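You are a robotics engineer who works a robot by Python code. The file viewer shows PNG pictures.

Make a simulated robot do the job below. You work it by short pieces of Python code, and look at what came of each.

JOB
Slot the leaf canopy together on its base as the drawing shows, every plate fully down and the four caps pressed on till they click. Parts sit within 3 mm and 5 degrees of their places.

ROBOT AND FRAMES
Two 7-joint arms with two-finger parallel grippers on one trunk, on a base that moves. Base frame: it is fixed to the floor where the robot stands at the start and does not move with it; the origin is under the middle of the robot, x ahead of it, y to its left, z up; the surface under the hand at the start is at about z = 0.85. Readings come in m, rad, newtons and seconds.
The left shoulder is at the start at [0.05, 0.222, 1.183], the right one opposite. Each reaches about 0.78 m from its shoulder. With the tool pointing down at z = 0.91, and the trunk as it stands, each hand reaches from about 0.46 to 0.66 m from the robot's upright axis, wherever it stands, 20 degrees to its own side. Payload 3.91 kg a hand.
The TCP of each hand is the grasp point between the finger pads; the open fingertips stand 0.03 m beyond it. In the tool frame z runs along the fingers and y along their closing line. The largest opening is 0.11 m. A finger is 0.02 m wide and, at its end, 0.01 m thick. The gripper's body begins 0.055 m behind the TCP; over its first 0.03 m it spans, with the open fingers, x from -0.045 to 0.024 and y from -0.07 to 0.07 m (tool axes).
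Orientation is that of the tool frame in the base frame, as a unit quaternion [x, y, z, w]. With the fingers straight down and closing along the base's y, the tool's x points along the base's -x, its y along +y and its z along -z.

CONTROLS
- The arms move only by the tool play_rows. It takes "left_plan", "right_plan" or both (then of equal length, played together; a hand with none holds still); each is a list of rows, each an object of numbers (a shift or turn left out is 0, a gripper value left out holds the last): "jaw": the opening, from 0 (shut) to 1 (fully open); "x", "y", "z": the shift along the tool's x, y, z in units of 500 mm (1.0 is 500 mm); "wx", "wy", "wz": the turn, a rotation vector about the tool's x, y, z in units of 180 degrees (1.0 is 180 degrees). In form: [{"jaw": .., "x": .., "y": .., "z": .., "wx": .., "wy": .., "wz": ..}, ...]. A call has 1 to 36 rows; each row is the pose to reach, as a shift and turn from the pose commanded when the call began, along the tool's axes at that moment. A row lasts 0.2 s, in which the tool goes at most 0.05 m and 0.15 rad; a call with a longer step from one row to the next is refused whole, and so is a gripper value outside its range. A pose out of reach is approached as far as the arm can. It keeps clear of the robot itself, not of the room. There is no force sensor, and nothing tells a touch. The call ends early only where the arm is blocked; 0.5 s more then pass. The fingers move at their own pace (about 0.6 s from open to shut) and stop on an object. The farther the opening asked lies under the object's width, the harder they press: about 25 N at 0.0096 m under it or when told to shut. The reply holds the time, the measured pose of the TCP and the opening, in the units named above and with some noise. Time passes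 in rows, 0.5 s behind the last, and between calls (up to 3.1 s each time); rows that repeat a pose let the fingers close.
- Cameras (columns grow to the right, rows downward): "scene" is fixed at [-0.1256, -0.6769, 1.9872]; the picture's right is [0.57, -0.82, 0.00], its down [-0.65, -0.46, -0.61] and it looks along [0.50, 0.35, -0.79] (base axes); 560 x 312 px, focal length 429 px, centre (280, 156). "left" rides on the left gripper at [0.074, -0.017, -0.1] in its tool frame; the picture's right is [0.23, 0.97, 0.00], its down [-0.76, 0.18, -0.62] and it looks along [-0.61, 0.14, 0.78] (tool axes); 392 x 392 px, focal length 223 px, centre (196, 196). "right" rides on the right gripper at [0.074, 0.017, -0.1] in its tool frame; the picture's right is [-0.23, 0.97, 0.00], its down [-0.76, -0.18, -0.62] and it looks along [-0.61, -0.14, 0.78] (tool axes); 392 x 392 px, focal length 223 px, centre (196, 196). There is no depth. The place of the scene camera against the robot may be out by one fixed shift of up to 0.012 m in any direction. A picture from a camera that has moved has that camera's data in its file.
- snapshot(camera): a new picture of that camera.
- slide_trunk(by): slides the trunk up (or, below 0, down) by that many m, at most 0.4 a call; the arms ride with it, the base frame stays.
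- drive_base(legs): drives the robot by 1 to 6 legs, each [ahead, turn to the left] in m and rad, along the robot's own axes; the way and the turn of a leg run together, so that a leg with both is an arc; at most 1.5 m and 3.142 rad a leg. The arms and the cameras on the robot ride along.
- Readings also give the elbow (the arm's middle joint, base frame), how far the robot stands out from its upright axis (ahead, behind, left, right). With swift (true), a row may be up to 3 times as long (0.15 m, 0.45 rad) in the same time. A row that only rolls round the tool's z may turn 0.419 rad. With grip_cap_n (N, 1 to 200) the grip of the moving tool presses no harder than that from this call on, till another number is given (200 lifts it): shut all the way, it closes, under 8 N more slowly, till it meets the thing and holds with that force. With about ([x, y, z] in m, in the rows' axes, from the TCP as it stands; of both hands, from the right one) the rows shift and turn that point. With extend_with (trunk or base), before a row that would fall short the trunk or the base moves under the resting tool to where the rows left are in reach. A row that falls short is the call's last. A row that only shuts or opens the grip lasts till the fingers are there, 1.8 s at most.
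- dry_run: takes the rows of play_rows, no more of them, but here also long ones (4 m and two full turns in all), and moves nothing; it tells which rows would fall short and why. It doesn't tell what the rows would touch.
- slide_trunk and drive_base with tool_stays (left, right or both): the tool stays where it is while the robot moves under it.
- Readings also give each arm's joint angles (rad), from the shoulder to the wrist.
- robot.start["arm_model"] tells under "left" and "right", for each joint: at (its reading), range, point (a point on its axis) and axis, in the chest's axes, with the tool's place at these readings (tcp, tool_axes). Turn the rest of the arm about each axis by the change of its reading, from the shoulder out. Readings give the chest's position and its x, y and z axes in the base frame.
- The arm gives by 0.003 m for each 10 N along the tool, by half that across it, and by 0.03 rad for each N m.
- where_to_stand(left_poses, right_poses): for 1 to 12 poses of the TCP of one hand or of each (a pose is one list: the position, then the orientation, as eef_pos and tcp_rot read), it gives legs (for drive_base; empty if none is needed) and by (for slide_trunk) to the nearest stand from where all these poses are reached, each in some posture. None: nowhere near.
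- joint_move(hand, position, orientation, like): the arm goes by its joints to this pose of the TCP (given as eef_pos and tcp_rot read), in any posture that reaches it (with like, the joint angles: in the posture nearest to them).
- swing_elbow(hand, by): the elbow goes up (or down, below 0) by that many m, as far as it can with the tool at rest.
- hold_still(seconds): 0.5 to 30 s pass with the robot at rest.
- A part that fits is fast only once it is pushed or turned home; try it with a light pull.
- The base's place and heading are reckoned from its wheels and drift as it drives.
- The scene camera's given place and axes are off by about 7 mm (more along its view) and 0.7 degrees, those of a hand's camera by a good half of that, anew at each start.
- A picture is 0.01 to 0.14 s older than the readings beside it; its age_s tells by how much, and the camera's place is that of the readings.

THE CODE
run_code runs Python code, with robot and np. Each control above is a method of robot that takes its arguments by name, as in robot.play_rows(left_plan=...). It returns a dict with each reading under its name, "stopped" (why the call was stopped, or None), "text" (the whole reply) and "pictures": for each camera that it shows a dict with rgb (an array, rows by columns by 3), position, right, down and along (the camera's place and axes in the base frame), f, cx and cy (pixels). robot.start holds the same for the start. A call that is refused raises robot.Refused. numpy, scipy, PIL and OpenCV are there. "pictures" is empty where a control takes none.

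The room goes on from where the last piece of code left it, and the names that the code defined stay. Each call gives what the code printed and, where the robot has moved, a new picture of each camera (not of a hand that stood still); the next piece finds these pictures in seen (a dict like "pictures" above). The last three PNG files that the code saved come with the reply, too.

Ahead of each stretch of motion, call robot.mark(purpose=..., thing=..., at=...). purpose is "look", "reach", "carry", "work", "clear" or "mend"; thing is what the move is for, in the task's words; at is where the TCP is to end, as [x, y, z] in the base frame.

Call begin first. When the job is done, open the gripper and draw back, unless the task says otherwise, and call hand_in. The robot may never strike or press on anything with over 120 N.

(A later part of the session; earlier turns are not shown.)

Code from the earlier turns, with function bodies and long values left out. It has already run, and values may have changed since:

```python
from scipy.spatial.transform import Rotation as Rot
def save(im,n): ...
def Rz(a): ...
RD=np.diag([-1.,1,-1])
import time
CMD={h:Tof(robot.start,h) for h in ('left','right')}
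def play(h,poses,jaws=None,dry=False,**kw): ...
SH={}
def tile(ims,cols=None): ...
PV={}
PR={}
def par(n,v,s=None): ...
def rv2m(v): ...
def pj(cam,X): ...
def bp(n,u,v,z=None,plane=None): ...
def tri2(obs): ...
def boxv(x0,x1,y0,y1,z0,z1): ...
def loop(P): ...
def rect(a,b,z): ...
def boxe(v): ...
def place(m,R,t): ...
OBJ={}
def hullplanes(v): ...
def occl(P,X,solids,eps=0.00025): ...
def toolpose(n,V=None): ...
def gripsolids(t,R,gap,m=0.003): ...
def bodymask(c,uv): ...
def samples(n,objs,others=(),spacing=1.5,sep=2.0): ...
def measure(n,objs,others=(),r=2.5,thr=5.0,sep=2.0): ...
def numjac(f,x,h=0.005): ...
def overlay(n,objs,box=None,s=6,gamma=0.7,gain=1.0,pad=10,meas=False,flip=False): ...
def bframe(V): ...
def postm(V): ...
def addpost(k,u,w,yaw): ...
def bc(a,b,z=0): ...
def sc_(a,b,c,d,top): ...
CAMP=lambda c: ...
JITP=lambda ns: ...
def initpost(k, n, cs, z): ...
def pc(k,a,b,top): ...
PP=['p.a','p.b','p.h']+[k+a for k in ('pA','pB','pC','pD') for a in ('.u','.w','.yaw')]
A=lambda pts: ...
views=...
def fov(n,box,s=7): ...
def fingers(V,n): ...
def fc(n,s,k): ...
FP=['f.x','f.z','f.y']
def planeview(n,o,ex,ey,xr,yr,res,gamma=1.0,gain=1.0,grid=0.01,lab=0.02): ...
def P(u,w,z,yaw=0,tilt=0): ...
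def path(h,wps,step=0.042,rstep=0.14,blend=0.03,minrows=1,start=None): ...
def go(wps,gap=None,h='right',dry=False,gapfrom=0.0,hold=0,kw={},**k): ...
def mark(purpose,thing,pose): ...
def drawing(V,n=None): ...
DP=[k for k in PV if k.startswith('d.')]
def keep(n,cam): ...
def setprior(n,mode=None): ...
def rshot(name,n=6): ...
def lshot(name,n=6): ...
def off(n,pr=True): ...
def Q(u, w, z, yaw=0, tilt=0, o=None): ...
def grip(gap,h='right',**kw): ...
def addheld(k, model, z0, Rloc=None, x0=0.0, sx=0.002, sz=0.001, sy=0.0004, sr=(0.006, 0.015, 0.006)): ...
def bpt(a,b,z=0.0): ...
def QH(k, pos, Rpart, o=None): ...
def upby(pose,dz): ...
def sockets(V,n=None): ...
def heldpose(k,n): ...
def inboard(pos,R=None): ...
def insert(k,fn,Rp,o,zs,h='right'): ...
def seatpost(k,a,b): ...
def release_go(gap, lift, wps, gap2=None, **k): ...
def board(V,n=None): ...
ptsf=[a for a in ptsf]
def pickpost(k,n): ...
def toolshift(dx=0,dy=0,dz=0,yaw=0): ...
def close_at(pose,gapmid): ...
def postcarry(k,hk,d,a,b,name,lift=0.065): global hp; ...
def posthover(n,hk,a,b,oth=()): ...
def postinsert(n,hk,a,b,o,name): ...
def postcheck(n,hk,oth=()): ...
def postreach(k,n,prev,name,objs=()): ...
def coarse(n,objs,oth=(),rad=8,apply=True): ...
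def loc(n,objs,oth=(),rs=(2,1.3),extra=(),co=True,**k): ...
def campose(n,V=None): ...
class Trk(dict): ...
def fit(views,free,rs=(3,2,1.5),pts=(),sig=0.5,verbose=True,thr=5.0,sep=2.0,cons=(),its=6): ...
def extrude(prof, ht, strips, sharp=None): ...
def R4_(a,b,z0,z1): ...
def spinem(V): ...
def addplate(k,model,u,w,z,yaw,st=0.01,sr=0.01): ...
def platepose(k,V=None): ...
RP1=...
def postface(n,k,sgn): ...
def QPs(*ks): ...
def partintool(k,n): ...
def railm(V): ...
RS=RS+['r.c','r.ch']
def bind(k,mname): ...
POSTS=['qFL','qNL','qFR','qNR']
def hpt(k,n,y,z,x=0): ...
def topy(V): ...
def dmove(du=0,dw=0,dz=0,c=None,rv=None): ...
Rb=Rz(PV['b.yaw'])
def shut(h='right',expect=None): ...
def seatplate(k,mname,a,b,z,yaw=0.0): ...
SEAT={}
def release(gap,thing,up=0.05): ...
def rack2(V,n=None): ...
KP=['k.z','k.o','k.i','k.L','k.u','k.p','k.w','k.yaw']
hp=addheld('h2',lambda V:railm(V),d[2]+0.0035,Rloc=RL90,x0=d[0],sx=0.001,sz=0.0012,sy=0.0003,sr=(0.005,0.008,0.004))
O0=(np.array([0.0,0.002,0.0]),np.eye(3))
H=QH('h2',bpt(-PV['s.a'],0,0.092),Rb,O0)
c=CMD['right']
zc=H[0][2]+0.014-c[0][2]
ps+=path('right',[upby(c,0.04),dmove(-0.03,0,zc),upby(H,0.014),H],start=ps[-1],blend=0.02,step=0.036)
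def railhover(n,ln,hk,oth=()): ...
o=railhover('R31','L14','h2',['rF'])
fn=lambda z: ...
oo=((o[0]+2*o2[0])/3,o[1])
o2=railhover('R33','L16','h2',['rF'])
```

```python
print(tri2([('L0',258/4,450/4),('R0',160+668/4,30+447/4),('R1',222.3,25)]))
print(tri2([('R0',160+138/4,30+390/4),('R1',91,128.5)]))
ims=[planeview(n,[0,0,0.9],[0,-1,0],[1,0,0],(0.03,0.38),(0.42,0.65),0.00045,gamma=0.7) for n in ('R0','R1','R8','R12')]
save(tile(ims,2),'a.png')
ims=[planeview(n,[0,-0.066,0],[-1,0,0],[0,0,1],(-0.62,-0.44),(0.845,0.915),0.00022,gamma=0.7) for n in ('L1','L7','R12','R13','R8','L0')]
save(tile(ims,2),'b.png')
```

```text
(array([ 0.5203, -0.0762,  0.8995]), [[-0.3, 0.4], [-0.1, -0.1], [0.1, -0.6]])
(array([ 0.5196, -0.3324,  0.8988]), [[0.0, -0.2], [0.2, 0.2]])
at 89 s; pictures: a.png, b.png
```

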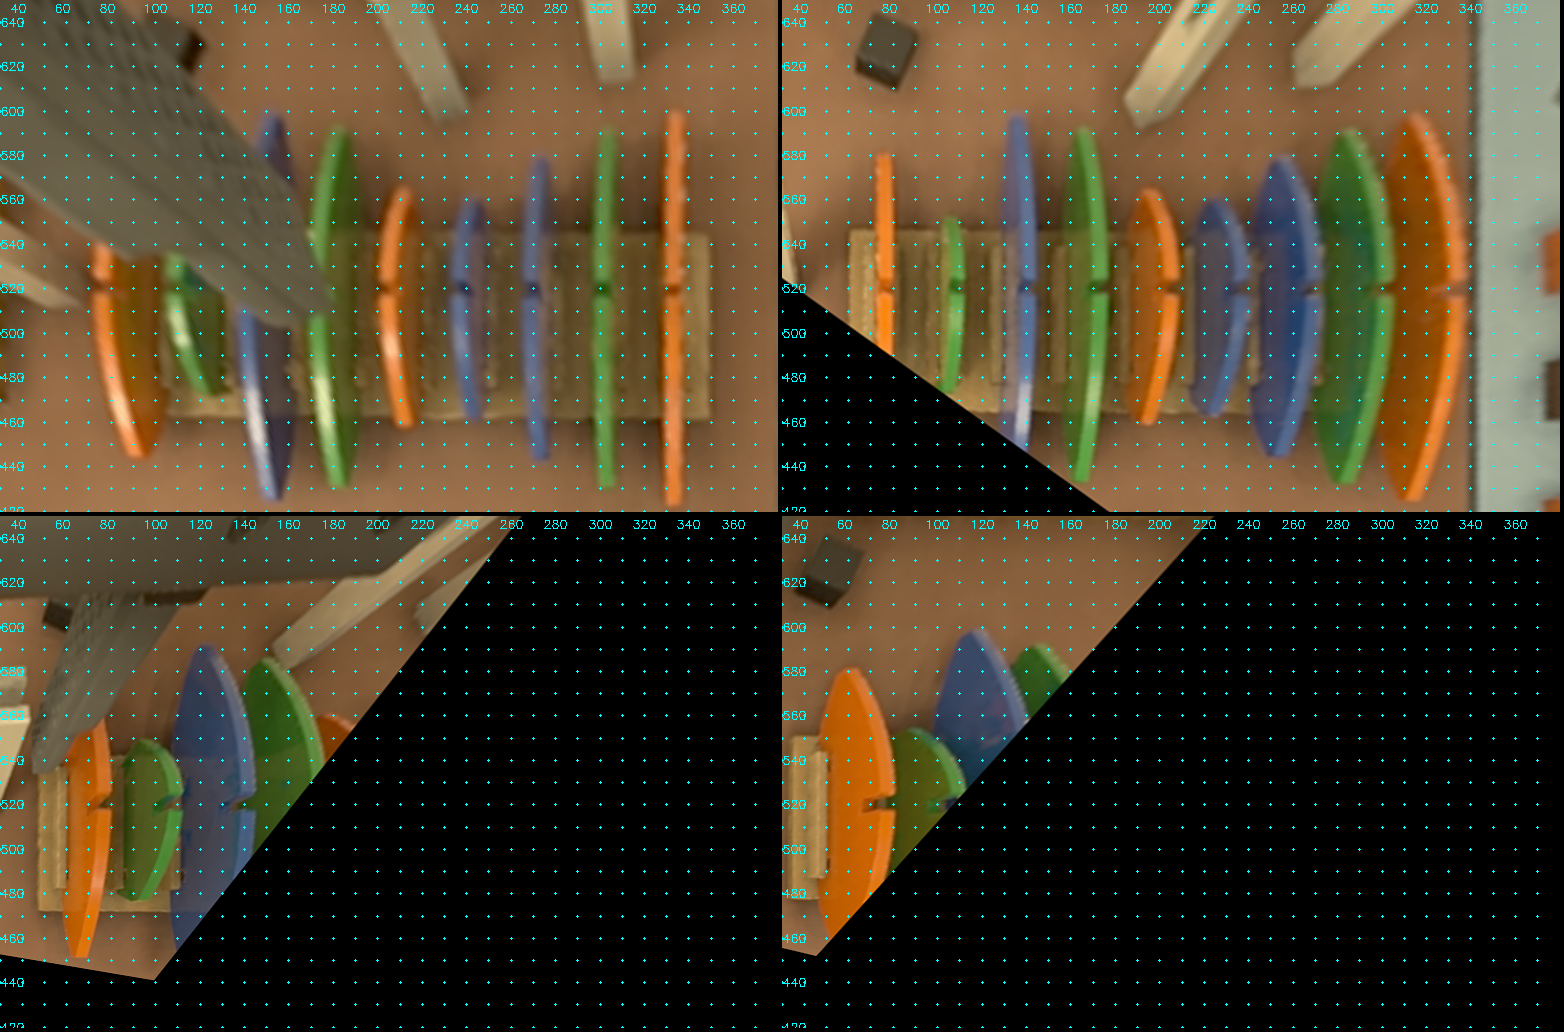

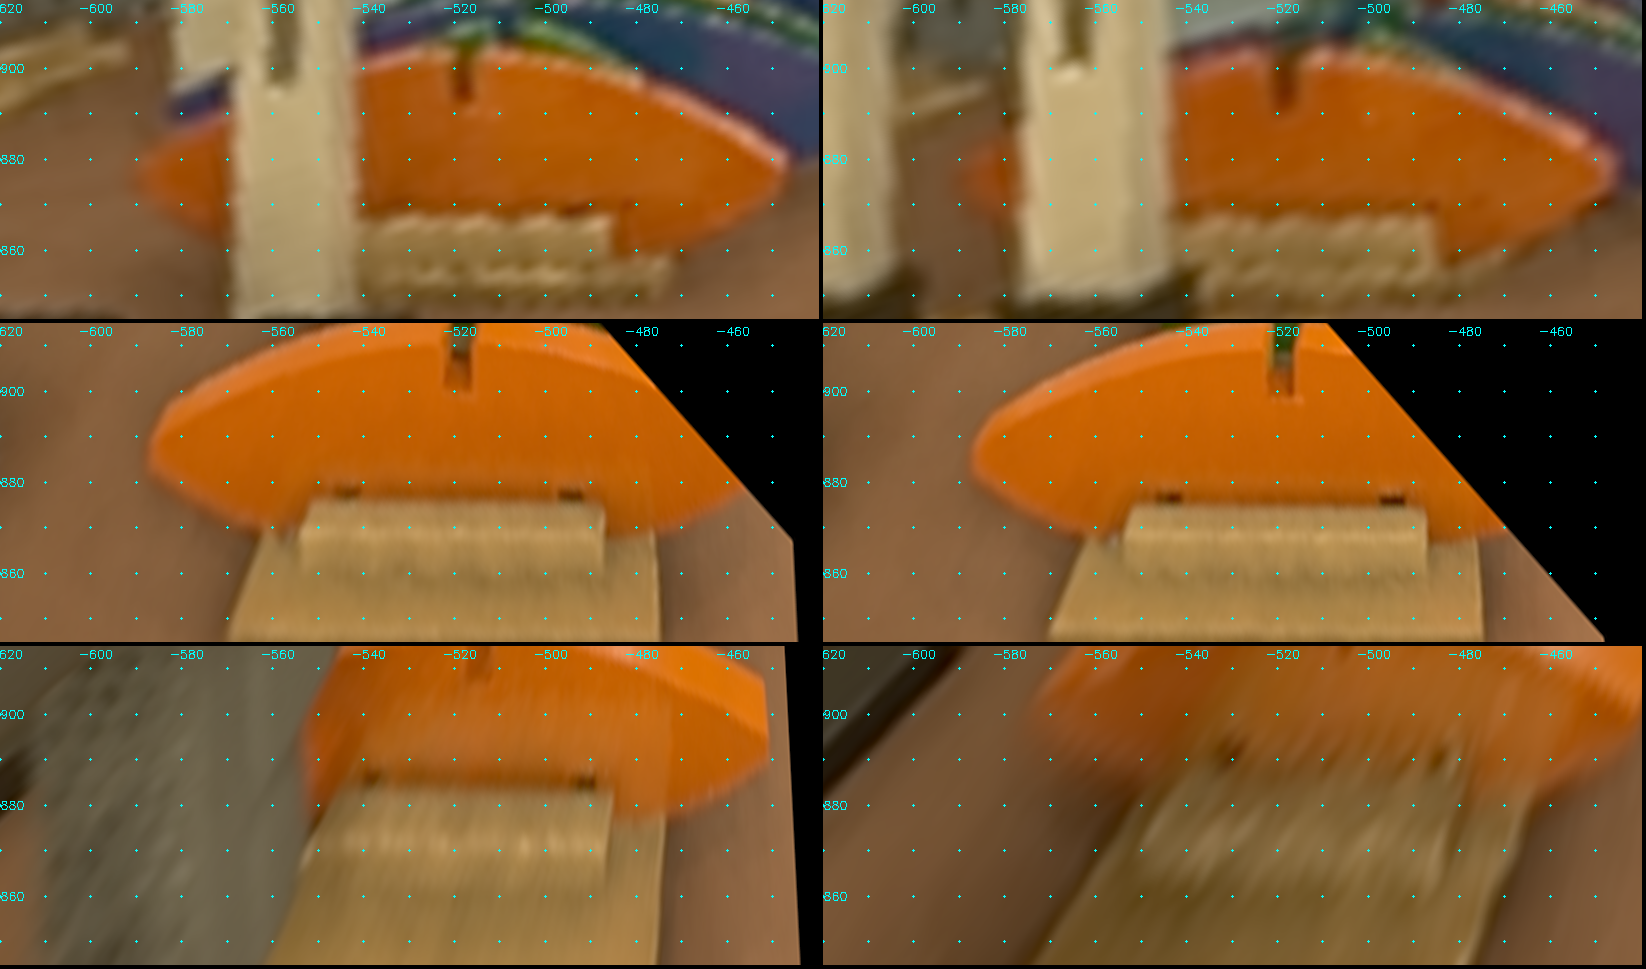

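```python
ims=[planeview(n,[0,w,0],[-1,0,0],[0,0,1],(-0.62,-0.42),(0.845,0.915),0.00025,gamma=0.7,grid=0.005) for n,w in (('L1',-0.0732),('R13',-0.0732),('R8',-0.0732),('R8',-0.1052),('R8',-0.1372),('R1',-0.3294))]
save(tile(ims,2),'b.png')
```

```text
at 89 s; pictures: b.png
```

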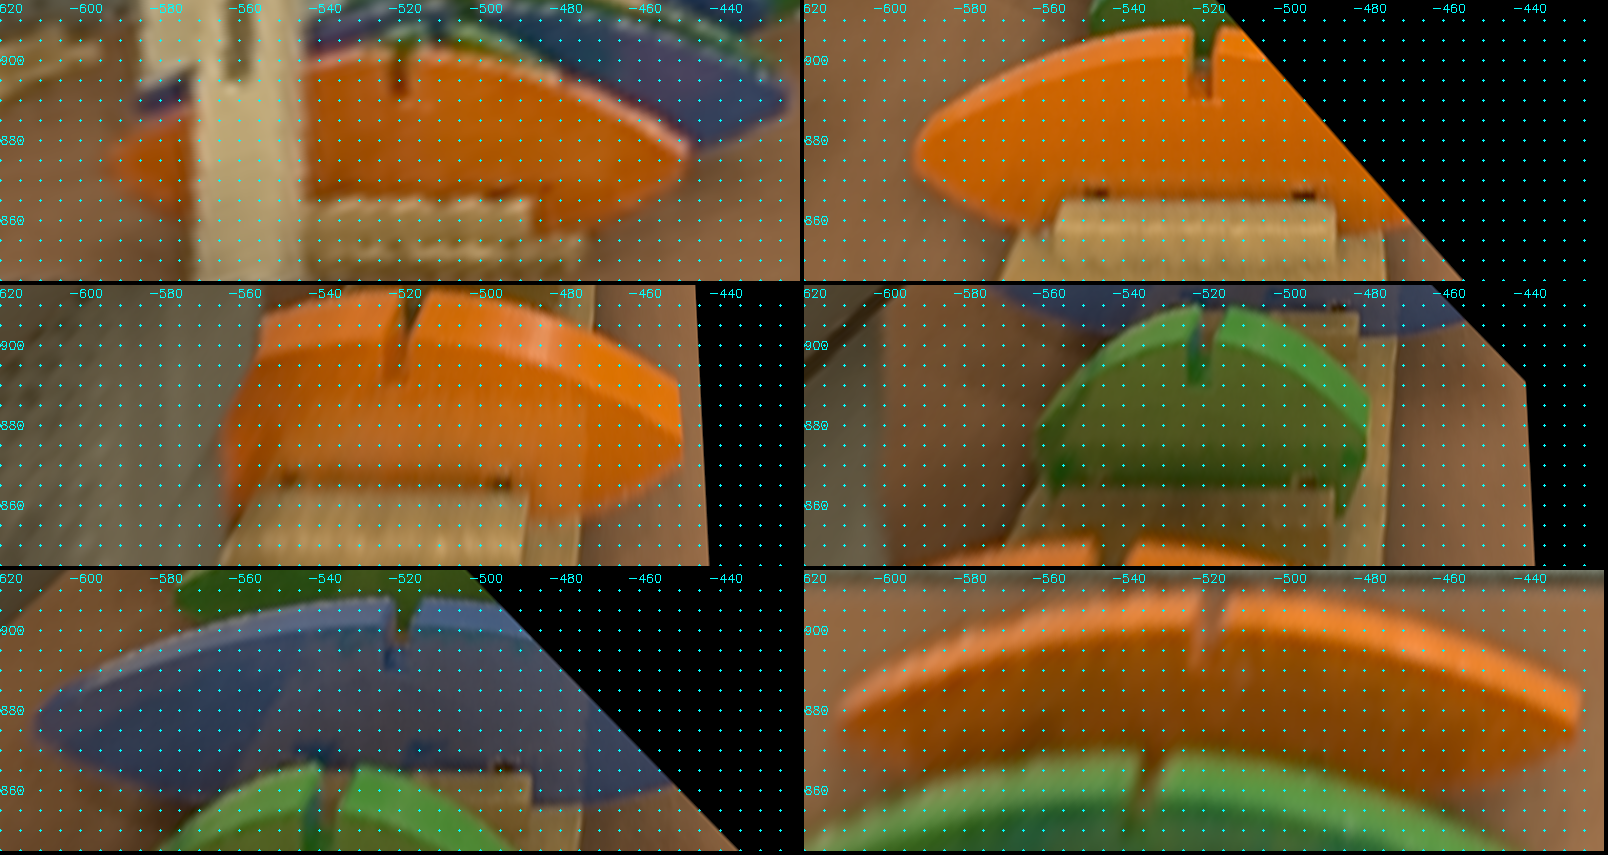

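```python
for k,v,s in (('H',0.046,0.001),('He',0.0215,0.002),('Hb',0.0175,0.002),('s0',0.032,0.005),('t',0.00305,0.0002),('s',0.0031,0.0003),('d',0.0115,0.001),('c',0.0012,0.0002),('bd',0.0125,0.001),('pw',2.0,0.3),('pb',2.0,0.5)): par('i.'+k,v,s)
def ribm(V,L):
    H,He,Hb,s0,t,s,d,c,bd,pw,pb=[V['i.'+k] for k in ('H','He','Hb','s0','t','s','d','c','bd','pw','pb')]; a=V['s.a']
    top=lambda x:H-(H-He)*abs(x/L)**pw; bot=lambda x:Hb*max(0,(abs(x)-s0)/(L-s0))**pb
    xs=np.linspace(s0,L,6); xt=np.linspace(L,s+c,8)
    half=[(a-s-c,0),(a-s,c),(a-s,bd),(a+s,bd),(a+s,c),(a+s+c,0)]+[(x,bot(x)) for x in xs[1:]]+[(x,top(x)) for x in xt]+[(s,top(s+c)-c),(s,H-d)]
    sh=[0,2,3,5,10,11,18,20]; n=len(half)
    pr=half+[(-x,z) for x,z in half[::-1]]; sh=sh+[2*n-1-i for i in sh]
    outer=[(a+s,c),(a+s+c,0)]+[(x,bot(x)) for x in xs[1:]]+[(x,top(x)) for x in xt if x>a+s]+[(a+s,top(a+s))]
    inner=[(s,bd),(a+s+0.002,bd),(a+s+0.002,top(a+s+0.002)),(0.016,top(0.016)),(s+c,top(s+c)),(s,top(s+c)-c)]
    st=[R4_(-a+s,a-s,0,H-d)]+[[(sg*x,z) for x,z in q] for q in (outer,inner) for sg in (1,-1)]
    return extrude(pr,t,st,sh)
RACK=['O144','G84','B184','G170a','O112','B104','B144','G170b','O186']
LEN={k:int(''.join(c for c in k if c.isdigit()))/1000 for k in RACK}
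IP=[]
for j,k in enumerate(RACK):
    par(k+'.L',LEN[k]/2,0.005)
    globals()['m'+k]=(lambda k:(lambda V:ribm(V,V[k+'.L'])))(k)
    IP+=addplate(k,None,0.5208-0.0002*j,-0.0762-0.03203*j,0.8555,np.pi/2-0.007,0.008,0.004); bind(k,'m'+k)
    PR[k+'.z']=(0.8555,0.0007); PR[k+'.yaw']=(np.pi/2-0.007,0.005)
par('j.z',0.865,0.002);par('j.L',0.034,0.003);par('j.u',0.520,0.002);par('j.w',-0.2043,0.002);par('j.p',0.032,0.0003)
def rack1(V,n=None):
    E=[];So=[boxv(-0.045,0.045,-0.148,0.148,0.85,0.855)]
    for j in range(-4,5):
        for s in (-1,1):
            v=boxv(-V['j.L'],V['j.L'],j*V['j.p']+s*V['k.i'],j*V['j.p']+s*V['k.o'],0.855,V['j.z']); E.append(loop(v[4:])); So.append(v)
    return place((np.concatenate(E),So),rv2m([0,0,-0.007]),np.array([V['j.u'],V['j.w'],0]))
OBJ['rack1']=rack1
vr={'R0':(RACK,['rack1']),'R1':(RACK,['rack1','pB']),'R8':(RACK[:5]+['rack1'],['pB']),'R12':(RACK[:4]+['rack1'],[]),'R13':(RACK[:4]+['rack1'],[]),'R11':(RACK,['rack1']),'R14':(RACK,['rack1']),'R15':(RACK,['rack1']),'L1':(RACK[:1],['rack1','pB','sock']),'L0':(RACK[:4],['rack1','pB'])}
IS=['i.'+k for k in ('H','He','Hb','s0','t','d','bd','pw','pb')]
t0=time.time()
fit(vr,IP+IS+[k+'.L' for k in RACK]+['j.z','j.L','j.u','j.w'],rs=(2.5,1.5,1.2),thr=3); print(time.time()-t0)
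save(tile([overlay('R8',RACK+['rack1','pB'],(0,0,170,235),s=5),overlay('R1',RACK+['rack1'],(30,0,250,160),s=4)]),'a.png')
```

```text
bad: R13/rack1 n=132 med=0.30; R14/B184 n=61 med=0.36; R15/G170a n=31 med=0.36
O144.u=521.40(0.07), O144.w=-76.60(0.08), O144.z=855.50(0.17), O144.yaw=1563.48(0.85), O144.lean=2.19(2.29), O144.roll=-4.18(1.58), G84.u=521.30(0.11), G84.w=-108.54(0.17), G84.z=855.57(0.20), G84.yaw=1565.68(2.08), G84.lean=2.40(4.69), G84.roll=-2.88(2.92), B184.u=521.19(0.14), B184.w=-140.72(0.09), B184.z=855.53(0.17), B184.yaw=1564.69(0.72), B184.lean=3.66(2.22), B184.roll=-3.32(1.31), G170a.u=520.96(0.24), G170a.w=-172.80(0.12), G170a.z=855.50(0.18), G170a.yaw=1566.20(0.84), G170a.lean=5.54(3.09), G170a.roll=-0.45(1.82), O112.u=520.69(0.26), O112.w=-204.50(0.15), O112.z=855.54(0.25), O112.yaw=1568.11(1.86), O112.lean=-1.52(4.12), O112.roll=0.65(3.42), B104.u=520.81(0.27), B104.w=-236.64(0.15), B104.z=855.69(0.32), B104.yaw=1569.73(2.24), B104.lean=2.68(4.11), B104.roll=0.20(3.76), B144.u=520.43(0.32), B144.w=-268.81(0.17), B144.z=855.37(0.25), B144.yaw=1567.22(1.53), B144.lean=5.01(4.69), B144.roll=1.63(3.06), G170b.u=520.42(0.32), G170b.w=-300.70(0.19), G170b.z=855.61(0.25), G170b.yaw=1567.57(1.55), G170b.lean=2.42(4.66), G170b.roll=1.45(2.75), O186.u=519.68(0.23), O186.w=-332.69(0.12), O186.z=855.32(0.23), O186.yaw=1565.39(1.24), O186.lean=2.03(2.88), O186.roll=2.53(2.29), i.H=45.94(0.17), i.He=21.64(0.19), i.Hb=16.14(0.23), i.s0=32.20(0.89), i.t=3.15(0.01), i.d=11.48(0.25), i.bd=11.87(0.24), i.pw=1997.72(19.51), i.pb=2100.81(89.65), O144.L=71.99(0.10), G84.L=41.94(0.13), B184.L=91.57(0.20), G170a.L=84.77(0.27), O112.L=55.81(0.29), B104.L=51.51(0.30), B144.L=71.65(0.34), G170b.L=84.36(0.34), O186.L=92.94(0.24), j.z=865.94(0.40), j.L=33.88(0.19), j.u=519.98(0.20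), j.w=-203.82(0.25)
13.21921181678772
at 89 s; pictures: a.png
```

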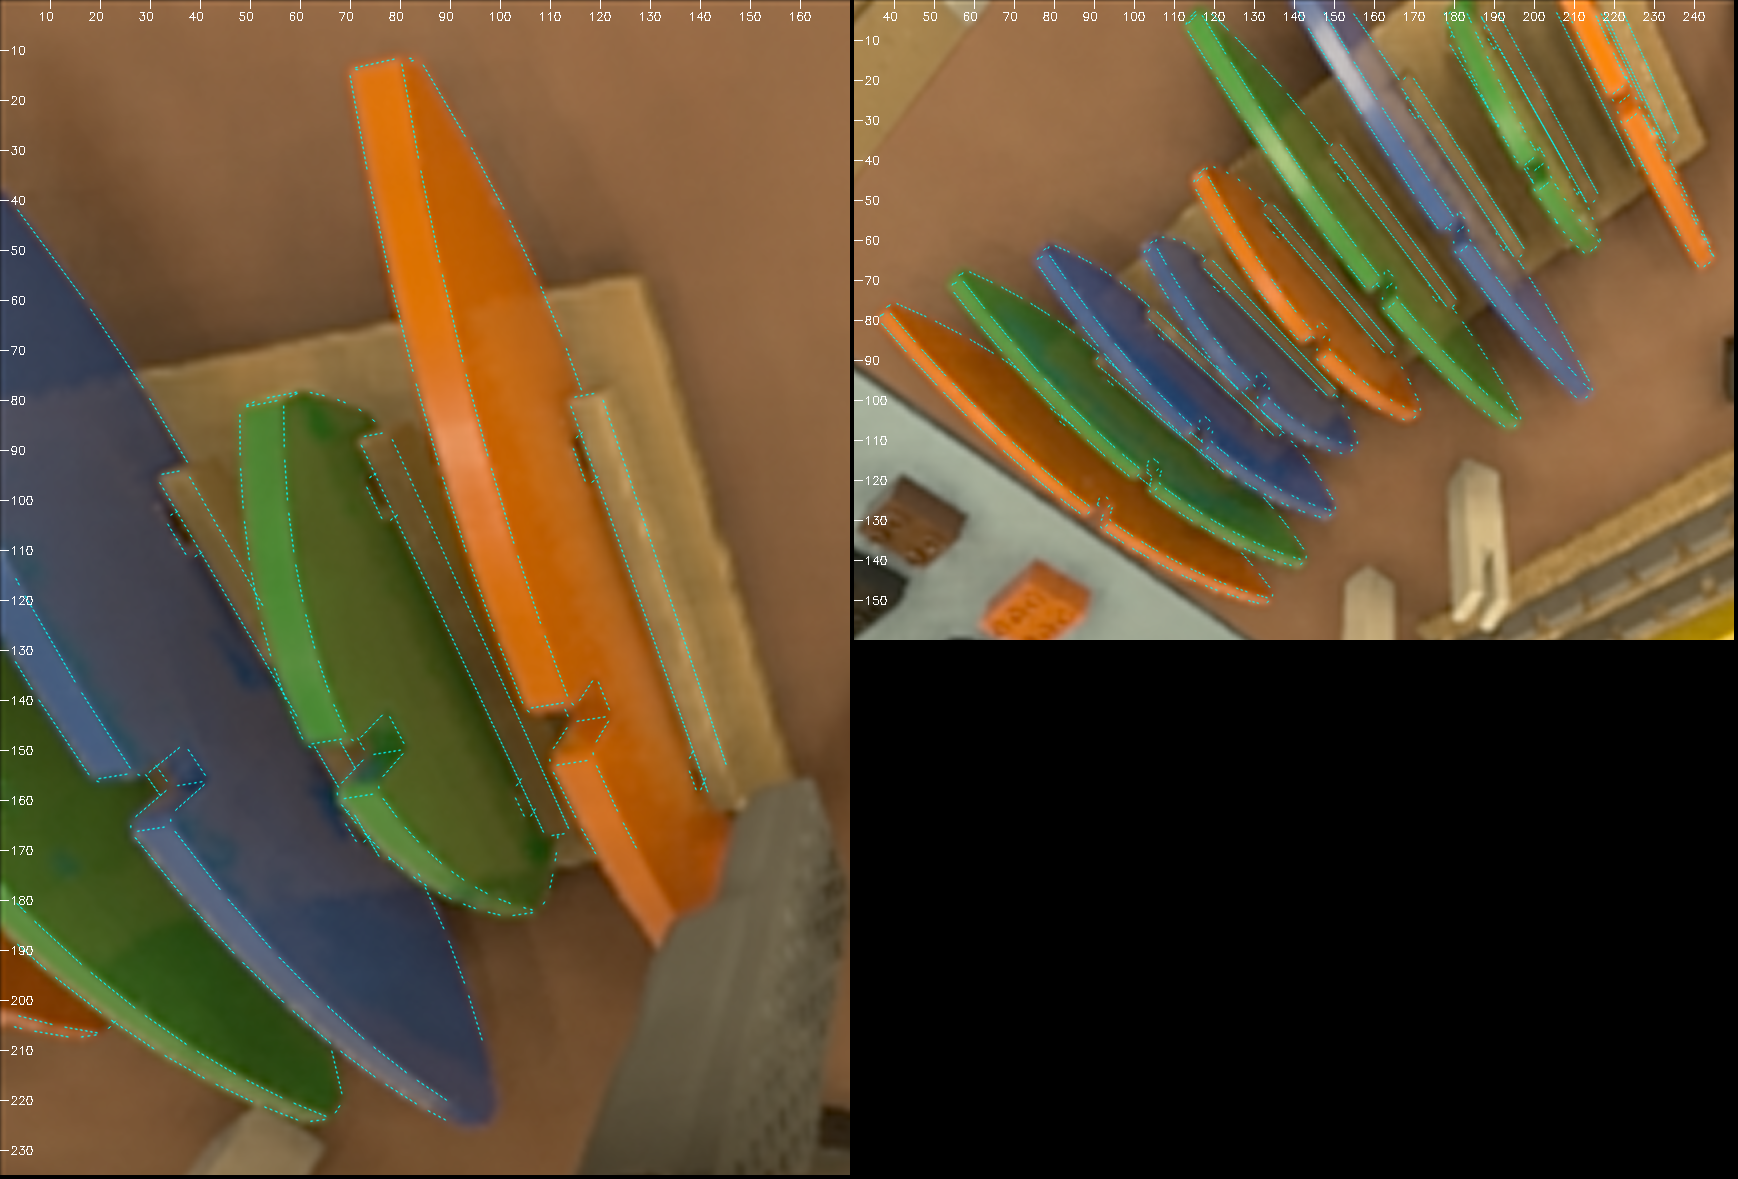

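```python
ORDER=[('G84',-4),('O112',-3),('B144',-2),('G170b',-1),('O186',0),('B184',1),('G170a',2),('O144',3),('B104',4)]
NAME={'G':'green','O':'orange','B':'blue'}
def nm(k): return '%s %d rib'%(NAME[k[0]],round(LEN[k]*1000))
inrack=list(RACK); placed=[]
RLR=RD@Rz(np.pi/2)
OR=(np.array([-0.0003,0.0015,0.0]),np.eye(3)); OP=(np.array([0.0,0.0018,0.0]),np.eye(3))
cnt={'R':34,'L':17}
def nn(c): cnt[c]+=1; return '%s%d'%(c,cnt[c]-1)
def ribreach(k,prev,lift=0.045,dry=False):
    G=Q(PV[k+'.u'],PV[k+'.w'],PV[k+'.z']+0.056,PV[k+'.yaw']-np.pi/2,o=OR)
    c=CMD['right']; zt_=c[0][2]+lift
    wps=[upby(c,lift),upby(G,max(0.06,zt_-G[0][2]-0.02)),G]
    if dry: return go(wps,dry=True)
    mark('reach',nm(k),G)
    go(wps,gap=0.02,gapfrom=1.0,blend=0.022,step=0.042)
    n=nn('R'); rshot(n,8)
    loc(n,inrack+['rack1'],thr=3)
    d,Rl=partintool(k,n); print('rib in tool',d*1000,Rot.from_matrix(Rl@RLR.T).as_rotvec()*1000)
    save(overlay(n,inrack+['rack1'],(40,0,340,240),s=3),'a.png')
    return d
release(0.016,'second rail')
ribreach('G84','',0.045,dry=True)
d=ribreach('G84','',0.045)
```

```text
t=89.4 stopped None | meas(tab) [0.5116 0.1907 0.9538] err mm [-0.42 -0.91 -1.16] rot err mrad [ 2.3 -4.8  3.1] gap 0.0156 q [1.22, 0.878, -1.295, 1.993, 1.367, -1.663, 0.236] chest [0.104, 0.0409, 1.187]
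15 every row is in reach
t=92.9 stopped None | meas(tab) [ 0.5218 -0.1085  0.911 ] err mm [ 0.8  -1.5  -0.57] rot err mrad [ 2.3 -1.6  2.5] gap 0.0197 q [1.066, 1.97, -1.574, 2.313, 1.384, -1.094, 1.115] chest [0.103, 0.0422, 1.1874]
coarse [-0.5 -0.5]
R34/O144 n=166 med=0.36; R34/G84 n=109 med=0.30; R34/B184 n=279 med=0.26; R34/G170a n=288 med=0.12; R34/O112 n=186 med=0.20; R34/B104 n=105 med=0.37; R34/B144 n=46 med=0.19; R34/rack1 n=258 med=0.30

  jitter [ 0.43  0.21 -0.11 -0.62  0.65  1.04]
R34 true minus cmd mm [ 1.01 -1.09 -0.91] mrad [ 2.  -0.2  4.1]
rib in tool [ 0.7239 -0.5276 55.0898] [ 4.4421 -2.6355  4.133 ]
at 93 s; pictures: scene, right, a.png
```

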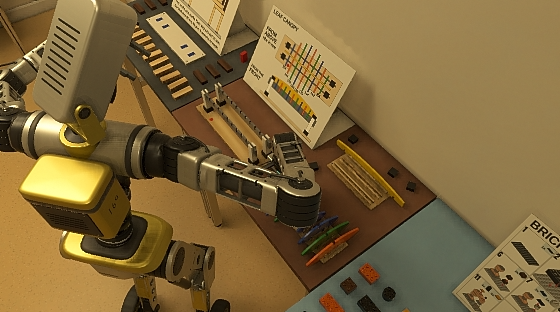

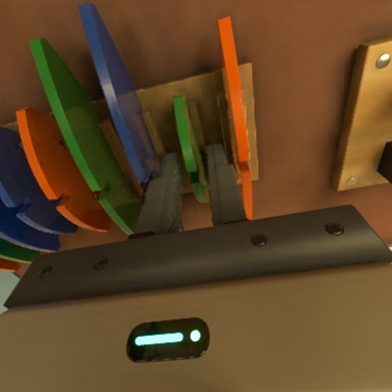

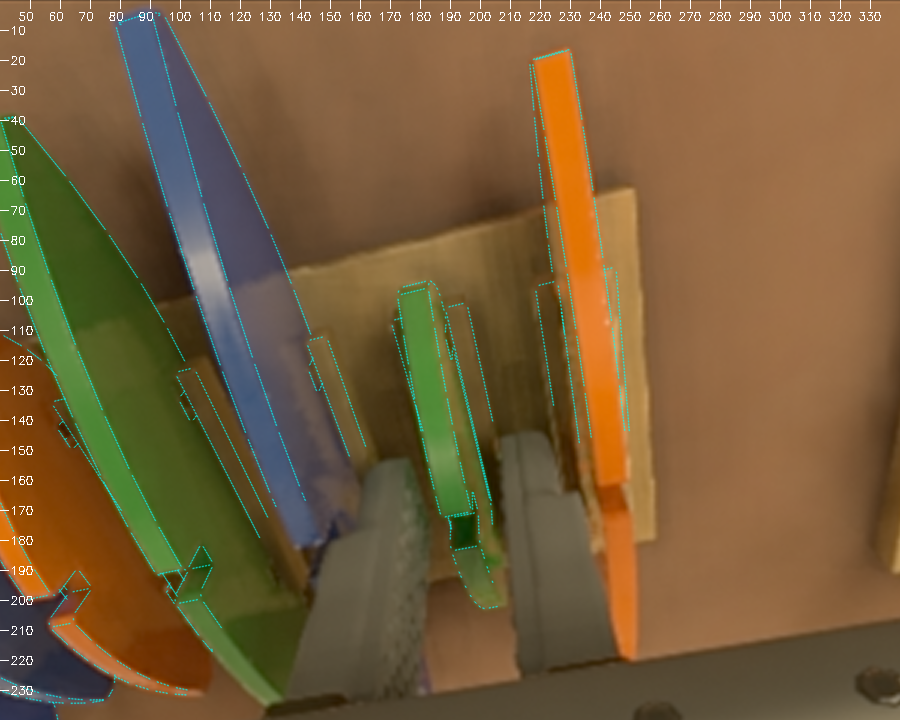

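```python
STRUCT=['board','sock','rF','rN']+POSTS
Rrib=Rb@Rz(np.pi/2)
def slotpos(j,z):
    # middle between the two rails' slots
    a=[SEAT[r](PV) for r in ('rF','rN')]; c=np.mean([t+R@np.array([0,j*PV['pitch'],0]) for t,R in a],0)
    c[2]=bpt(0,0,z)[2]; return c
def ribview(k,j,hk,lab):
    n=nn('R'); ln=nn('L'); rshot(n,8); SH[n]['margin']=0.0008; lshot(ln,8)
    o=loc(n,STRUCT+['draw']+placed+[hk],extra=hp,thr=3)
    OBJ['hx']=lambda V,m:OBJ[hk](V,n)
    loc(ln,['board','sock']+POSTS,['hx','rF','rN']+placed,co=False)
    pos,Rr=heldpose(hk,n); print(lab,'rib minus slot (u,w,z above base)',inboard(pos)-inboard(slotpos(j,0)),'rot',np.round(Rot.from_matrix(Rr@Rrib.T).as_rotvec()*1000,1))
    save(tile([overlay(n,STRUCT+placed+[hk],(60,0,330,240),s=4),overlay(ln,['hx']+STRUCT+placed,(70,95,230,175),s=7,flip=True)],1),'a.png')
    return o,n
def ribcarry(k,j,d,zc=0.112):
    global hp
    shut(expect=0.0057); inrack.remove(k); hk='h'+k
    hp=addheld(hk,globals()['m'+k],d[2],Rloc=RLR,x0=d[0],sx=0.0006,sz=0.0006,sy=0.0002,sr=(0.004,0.005,0.003)); PV[hk+'.y']=-0.0002; PR[hk+'.y']=(-0.0002,0.0002)
    H=QH(hk,slotpos(j,0.0865),Rrib,OP); c=CMD['right']; top=H[0][2]+zc-0.0865
    mark('carry',nm(k)+' to its slots',upby(H,-0.03))
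    ps=[upby(c,0.006)]
    ps+=path('right',[upby(c,0.058),dmove(0,0.035,top-c[0][2]),upby(H,top-H[0][2]),H],start=ps[-1],blend=0.015,step=0.04)
    play('right',ps)
    return ribview(k,j,hk,'hover')
def ribinsert(k,j,o,n):
    hk='h'+k; Rn=heldpose(hk,n)[1]; Rp=rv2m(0.4*Rot.from_matrix(Rn@Rrib.T).as_rotvec())@Rrib
    fn=lambda z:slotpos(j,z)
    mark('work',nm(k)+' down into the rails',QH(hk,fn(0.0568),Rp,o))
    insert(hk,fn,Rp,o,[0.0845,0.080,0.074,0.069,0.063,0.058,0.054])
    return ribview(k,j,hk,'seated')
o,n=ribcarry('G84',-4,d,0.10)
```

```text
t=93.4 stopped None | meas(tab) [ 0.5218 -0.1088  0.9113] err mm [ 0.77 -1.72 -0.27] rot err mrad [2.  0.3 2.5] gap 0.0054 q [1.066, 1.972, -1.573, 2.314, 1.388, -1.096, 1.114] chest [0.1029, 0.0422, 1.1874]
t=95.9 stopped None | meas(tab) [0.5386 0.0778 1.004 ] err mm [ 0.67 -2.39  1.18] rot err mrad [ 2.3 -1.6  5. ] gap 0.0053 q [1.164, 1.295, -1.101, 2.192, 1.525, -1.693, 1.597] chest [0.1028, 0.0419, 1.1886]
coarse [0. 1.]
R35/board n=235 med=0.53; R35/sock n=126 med=0.24; R35/rF n=369 med=0.12; R35/rN n=536 med=0.22; R35/qFR n=26 med=0.37; R35/qNR n=108 med=0.53; R35/hG84 n=94 med=0.30
hG84.x=-0.13(0.25), hG84.y=-0.25(0.14), hG84.z=55.12(0.47), hG84.rx=-0.19(2.94), hG84.ry=1.20(4.78), hG84.rz=-0.11(2.65)
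  jitter [-0.6   0.48 -0.71 -1.5  -0.61  1.27]
R35 true minus cmd mm [ 0.49 -1.89 -0.16] mrad [ 1.  -0.4  5.8]
L17/board n=155 med=0.27; L17/sock n=93 med=0.21; L17/qFL n=73 med=0.18; L17/qNL n=80 med=0.18; L17/qFR n=10 med=0.21; L17/qNR n=37 med=0.18

  jitter [-0.06 -0.22 -0.25 -0.29  1.06  0.23]
L17 true minus cmd mm [-0.8  -1.71 -0.78] mrad [-1.2  0.7  0.5]
hover rib minus slot (u,w,z above base) [ 1.37 -0.08 86.31] rot [1.2 0.8 5.9]
at 96 s; pictures: scene, right, a.png
```

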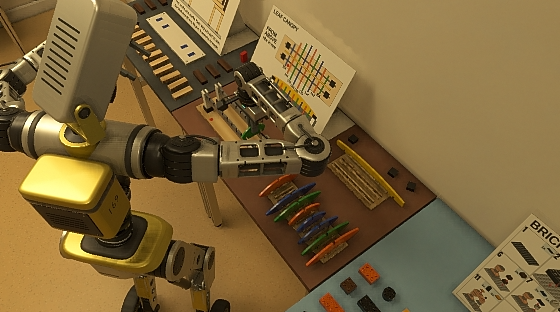

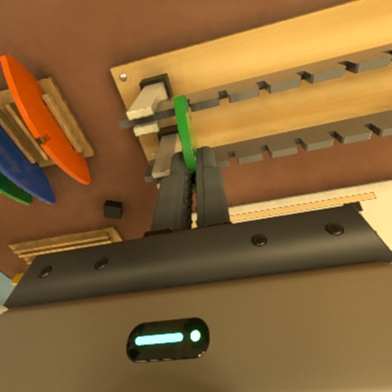

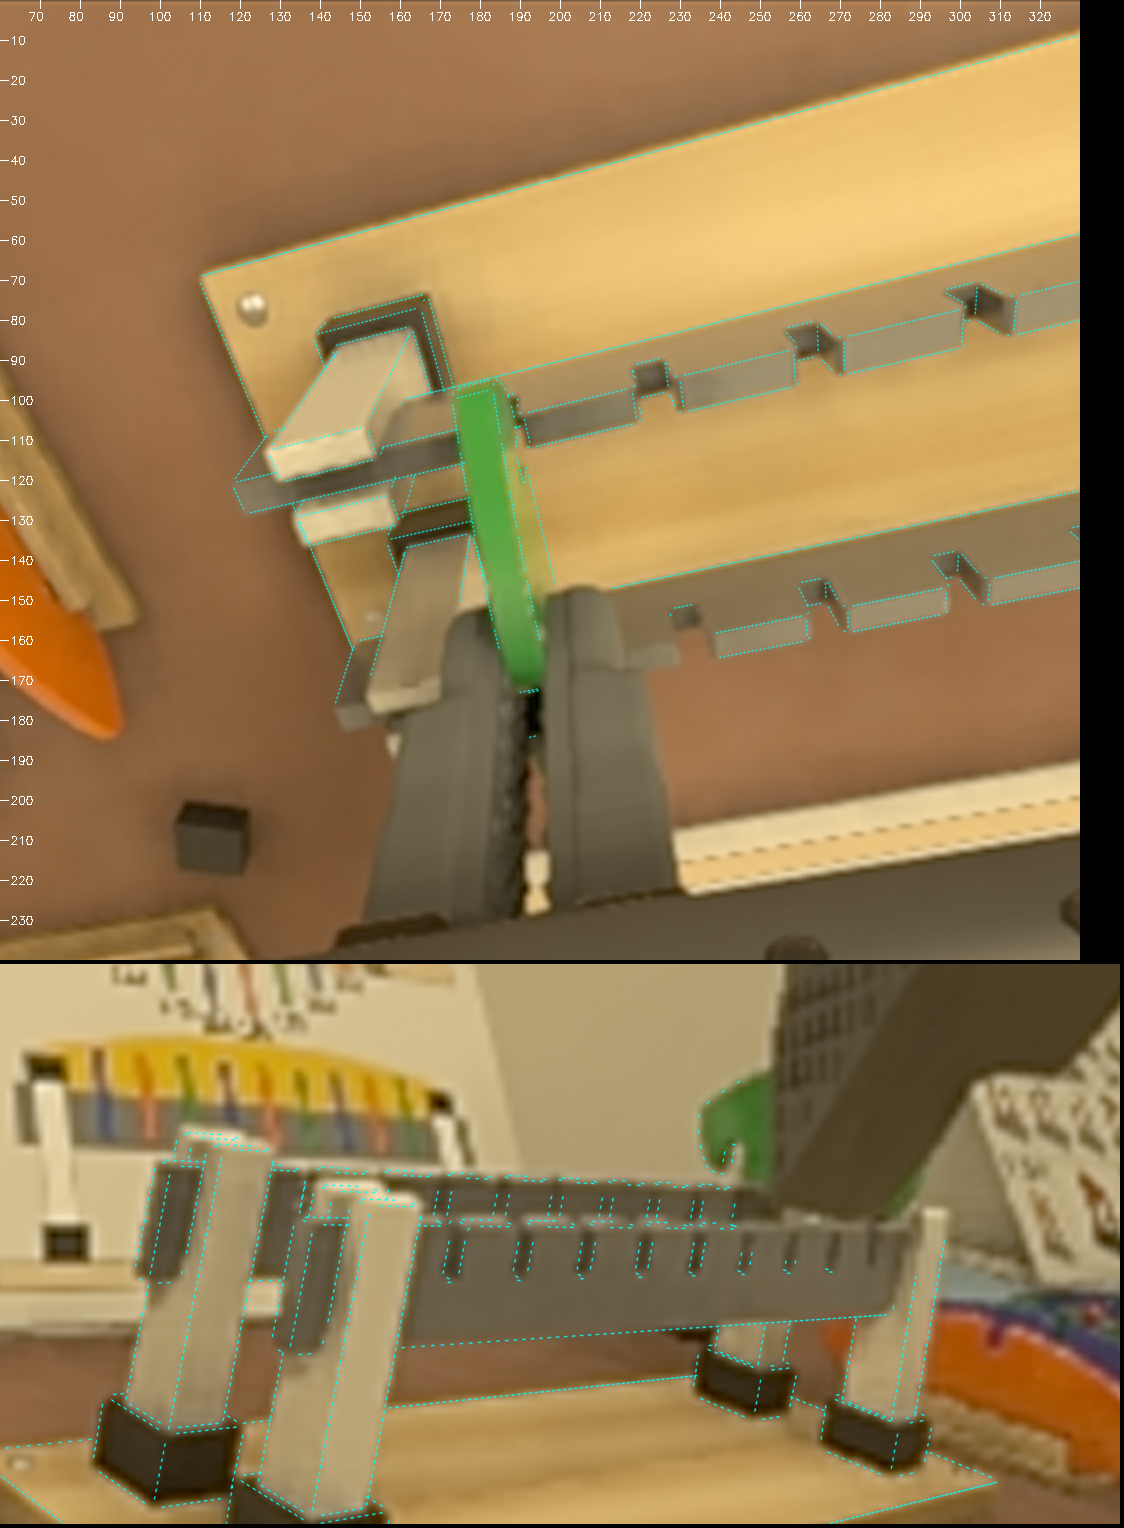

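```python
def globalfit(extra=(),rs=(1.2,)):
    gv={n:v for n,v in views.items() if not (n[0]=='L' and int(n[1:])>7) and n not in ('R21','R22','R23','R9','R10','R5','R4')}
    fr=['zt','b.u','b.w','b.yaw','b.a','b.b','b.h','s.a','s.b','s.o','s.h','s.ot','s.i','p.a','p.b','p.h','p.d','p.s']+FP+PP+DP+CAMP('left')+CAMP('right')+['pre.x','pre.y','pre.a','right.f']+QPs('rF','rN',*POSTS)+RP1+RS+KP+IP+IS+['j.z','j.L','j.u','j.w']+list(extra)
    t0=time.time(); fit(gv,fr+JITP(gv),rs=rs,pts=A(ptsf),thr=3,verbose=False); print('t',time.time()-t0)
    print({k:round(PV[k]*1000,2) for k in ['zt','b.u','b.w','b.yaw','b.h','s.a','s.b','p.h','pitch','r.H','r.d','i.H','i.bd','f.z','right.f']+CAMP('right')+QPs('rF','rN',*POSTS)})
for n,v in vr.items():
    if n in views: views[n]=(list(dict.fromkeys(views[n][0]+v[0])),list(dict.fromkeys([a for a in views[n][1]+v[1] if a not in views[n][0]+v[0]])))
hp_all=[k for k in PV if k.split('.')[0] in ('h1','h2','hG84','hB2','hC','hC2')]
globalfit(hp_all)
o=off('R35'); pos,Rr=heldpose('hG84','R35'); print(inboard(pos)-inboard(slotpos(-4,0)),[round(PV[k]*1000,2) for k in hp])
fit({'R35':views['R35']},JITP(['R35'])+hp,rs=(1.2,),thr=3)
o=off('R35'); pos,Rr=heldpose('hG84','R35'); print(inboard(pos)-inboard(slotpos(-4,0)))
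```

```text
t 20.223403215408325
{'zt': np.float64(849.55), 'b.u': np.float64(537.84), 'b.w': np.float64(190.24), 'b.yaw': np.float64(-7.14), 'b.h': np.float64(11.8), 's.a': np.float64(25.97), 's.b': np.float64(143.93), 'p.h': np.float64(88.95), 'pitch': np.float64(28.02), 'r.H': np.float64(29.94), 'r.d': np.float64(14.06), 'i.H': np.float64(45.91), 'i.bd': np.float64(11.73), 'f.z': np.float64(29.61), 'right.f': np.float64(-0.38), 'right.px': np.float64(0.69), 'right.py': np.float64(0.92), 'right.pz': np.float64(-6.64), 'right.rx': np.float64(-5.0), 'right.ry': np.float64(2.2), 'right.rz': np.float64(0.34), 'rF.a': np.float64(26.31), 'rF.b': np.float64(-0.16), 'rF.z': np.float64(53.21), 'rF.rx': np.float64(-1.28), 'rF.ry': np.float64(-1.09), 'rF.rz': np.float64(-0.02), 'rN.a': np.float64(-25.52), 'rN.b': np.float64(-0.19), 'rN.z': np.float64(52.85), 'rN.rx': np.float64(-0.62), 'rN.ry': np.float64(1.22), 'rN.rz': np.float64(0.6), 'qFL.a': np.float64(-0.02), 'qFL.b': np.float64(-0.04), 'qFL.z': np.float64(0.0), 'qFL.rx': np.float64(2.04), 'qFL.ry': np.float64(-1.4), 'qFL.rz': np.float64(0.52), 'qNL.a': np.float64(0.03), 'qNL.b': np.float64(0.01), 'qNL.z': np.float64(-0.0), 'qNL.rx': np.float64(1.49), 'qNL.ry': np.float64(-0.95), 'qNL.rz': np.float64(0.82), 'qFR.a': np.float64(0.1), 'qFR.b': np.float64(-0.26), 'qFR.z': np.float64(0.56), 'qFR.rx': np.float64(-3.36), 'qFR.ry': np.float64(0.42), 'qFR.rz': np.float64(3.59), 'qNR.a': np.float64(0.4), 'qNR.b': np.float64(-0.03), 'qNR.z': np.float64(0.51), 'qNR.rx': np.float64(-1.51), 'qNR.ry': np.float64(-2.04), 'qNR.rz': np.float64(3.52)}
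R35 true minus cmd mm [ 0.86 -2.21  0.45] mrad [1.6 0.3 5.2]
[ 1.1  -0.15 86.79] [np.float64(0.17), np.float64(-0.21), np.float64(55.12), np.float64(0.81), np.float64(0.96), np.float64(0.09)]
R35/board n=234 med=0.20; R35/sock n=126 med=0.23; R35/rF n=368 med=0.11; R35/rN n=523 med=0.11; R35/qFR n=27 med=0.29; R35/qNR n=115 med=0.32; R35/hG84 n=91 med=0.28
hG84.x=-0.00(0.26), hG84.y=-0.20(0.14), hG84.z=55.03(0.45), hG84.rx=0.08(2.98), hG84.ry=1.36(4.71), hG84.rz=0.21(2.65)
R35 true minus cmd mm [ 0.89 -2.16  0.41] mrad [1.5 0.4 5.1]
[ 1.3  -0.09 86.85]
at 96 s; pictures: none, as the robot has not moved
```

```python
o2,n2=ribinsert('G84',-4,o,'R35')
```

```text
t=97.5 stopped None | meas(tab) [0.5365 0.0781 0.9735] err mm [ 0.   -2.18  3.53] rot err mrad [ 1.2 -0.9 -2.3] gap 0.0053 q [1.094, 1.295, -1.14, 2.19, 1.45, -1.618, 1.602] chest [0.1024, 0.0412, 1.1893]
coarse [ 0.  -1.5]
R36/board n=255 med=0.15; R36/sock n=145 med=0.23; R36/rF n=234 med=0.19; R36/rN n=551 med=0.17; R36/qFR n=8 med=0.40; R36/qNR n=144 med=0.41; R36/hG84 n=83 med=0.20
hG84.x=0.41(0.26), hG84.y=-0.14(0.14), hG84.z=55.15(0.45), hG84.rx=2.76(2.93), hG84.ry=1.11(4.73), hG84.rz=0.11(2.61)
  jitter [ 1.49  0.01  0.23  0.04  2.61 -0.53]
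R36 true minus cmd mm [ 1.4  -2.28  3.77] mrad [ 3.3  1.5 -1.1]
L18/board n=154 med=0.29; L18/sock n=94 med=0.18; L18/qFL n=71 med=0.17; L18/qNL n=79 med=0.19; L18/qFR n=10 med=0.18; L18/qNR n=34 med=0.17

  jitter [-0.56 -0.57 -0.43 -0.05  1.29 -0.86]
L18 true minus cmd mm [-1.32 -1.82 -0.14] mrad [-0.1 -0.8  0.1]
seated rib minus slot (u,w,z above base) [ 0.04  0.03 57.23] rot [-0.3  1.6 -4.1]
at 98 s; pictures: scene, right, a.png
```

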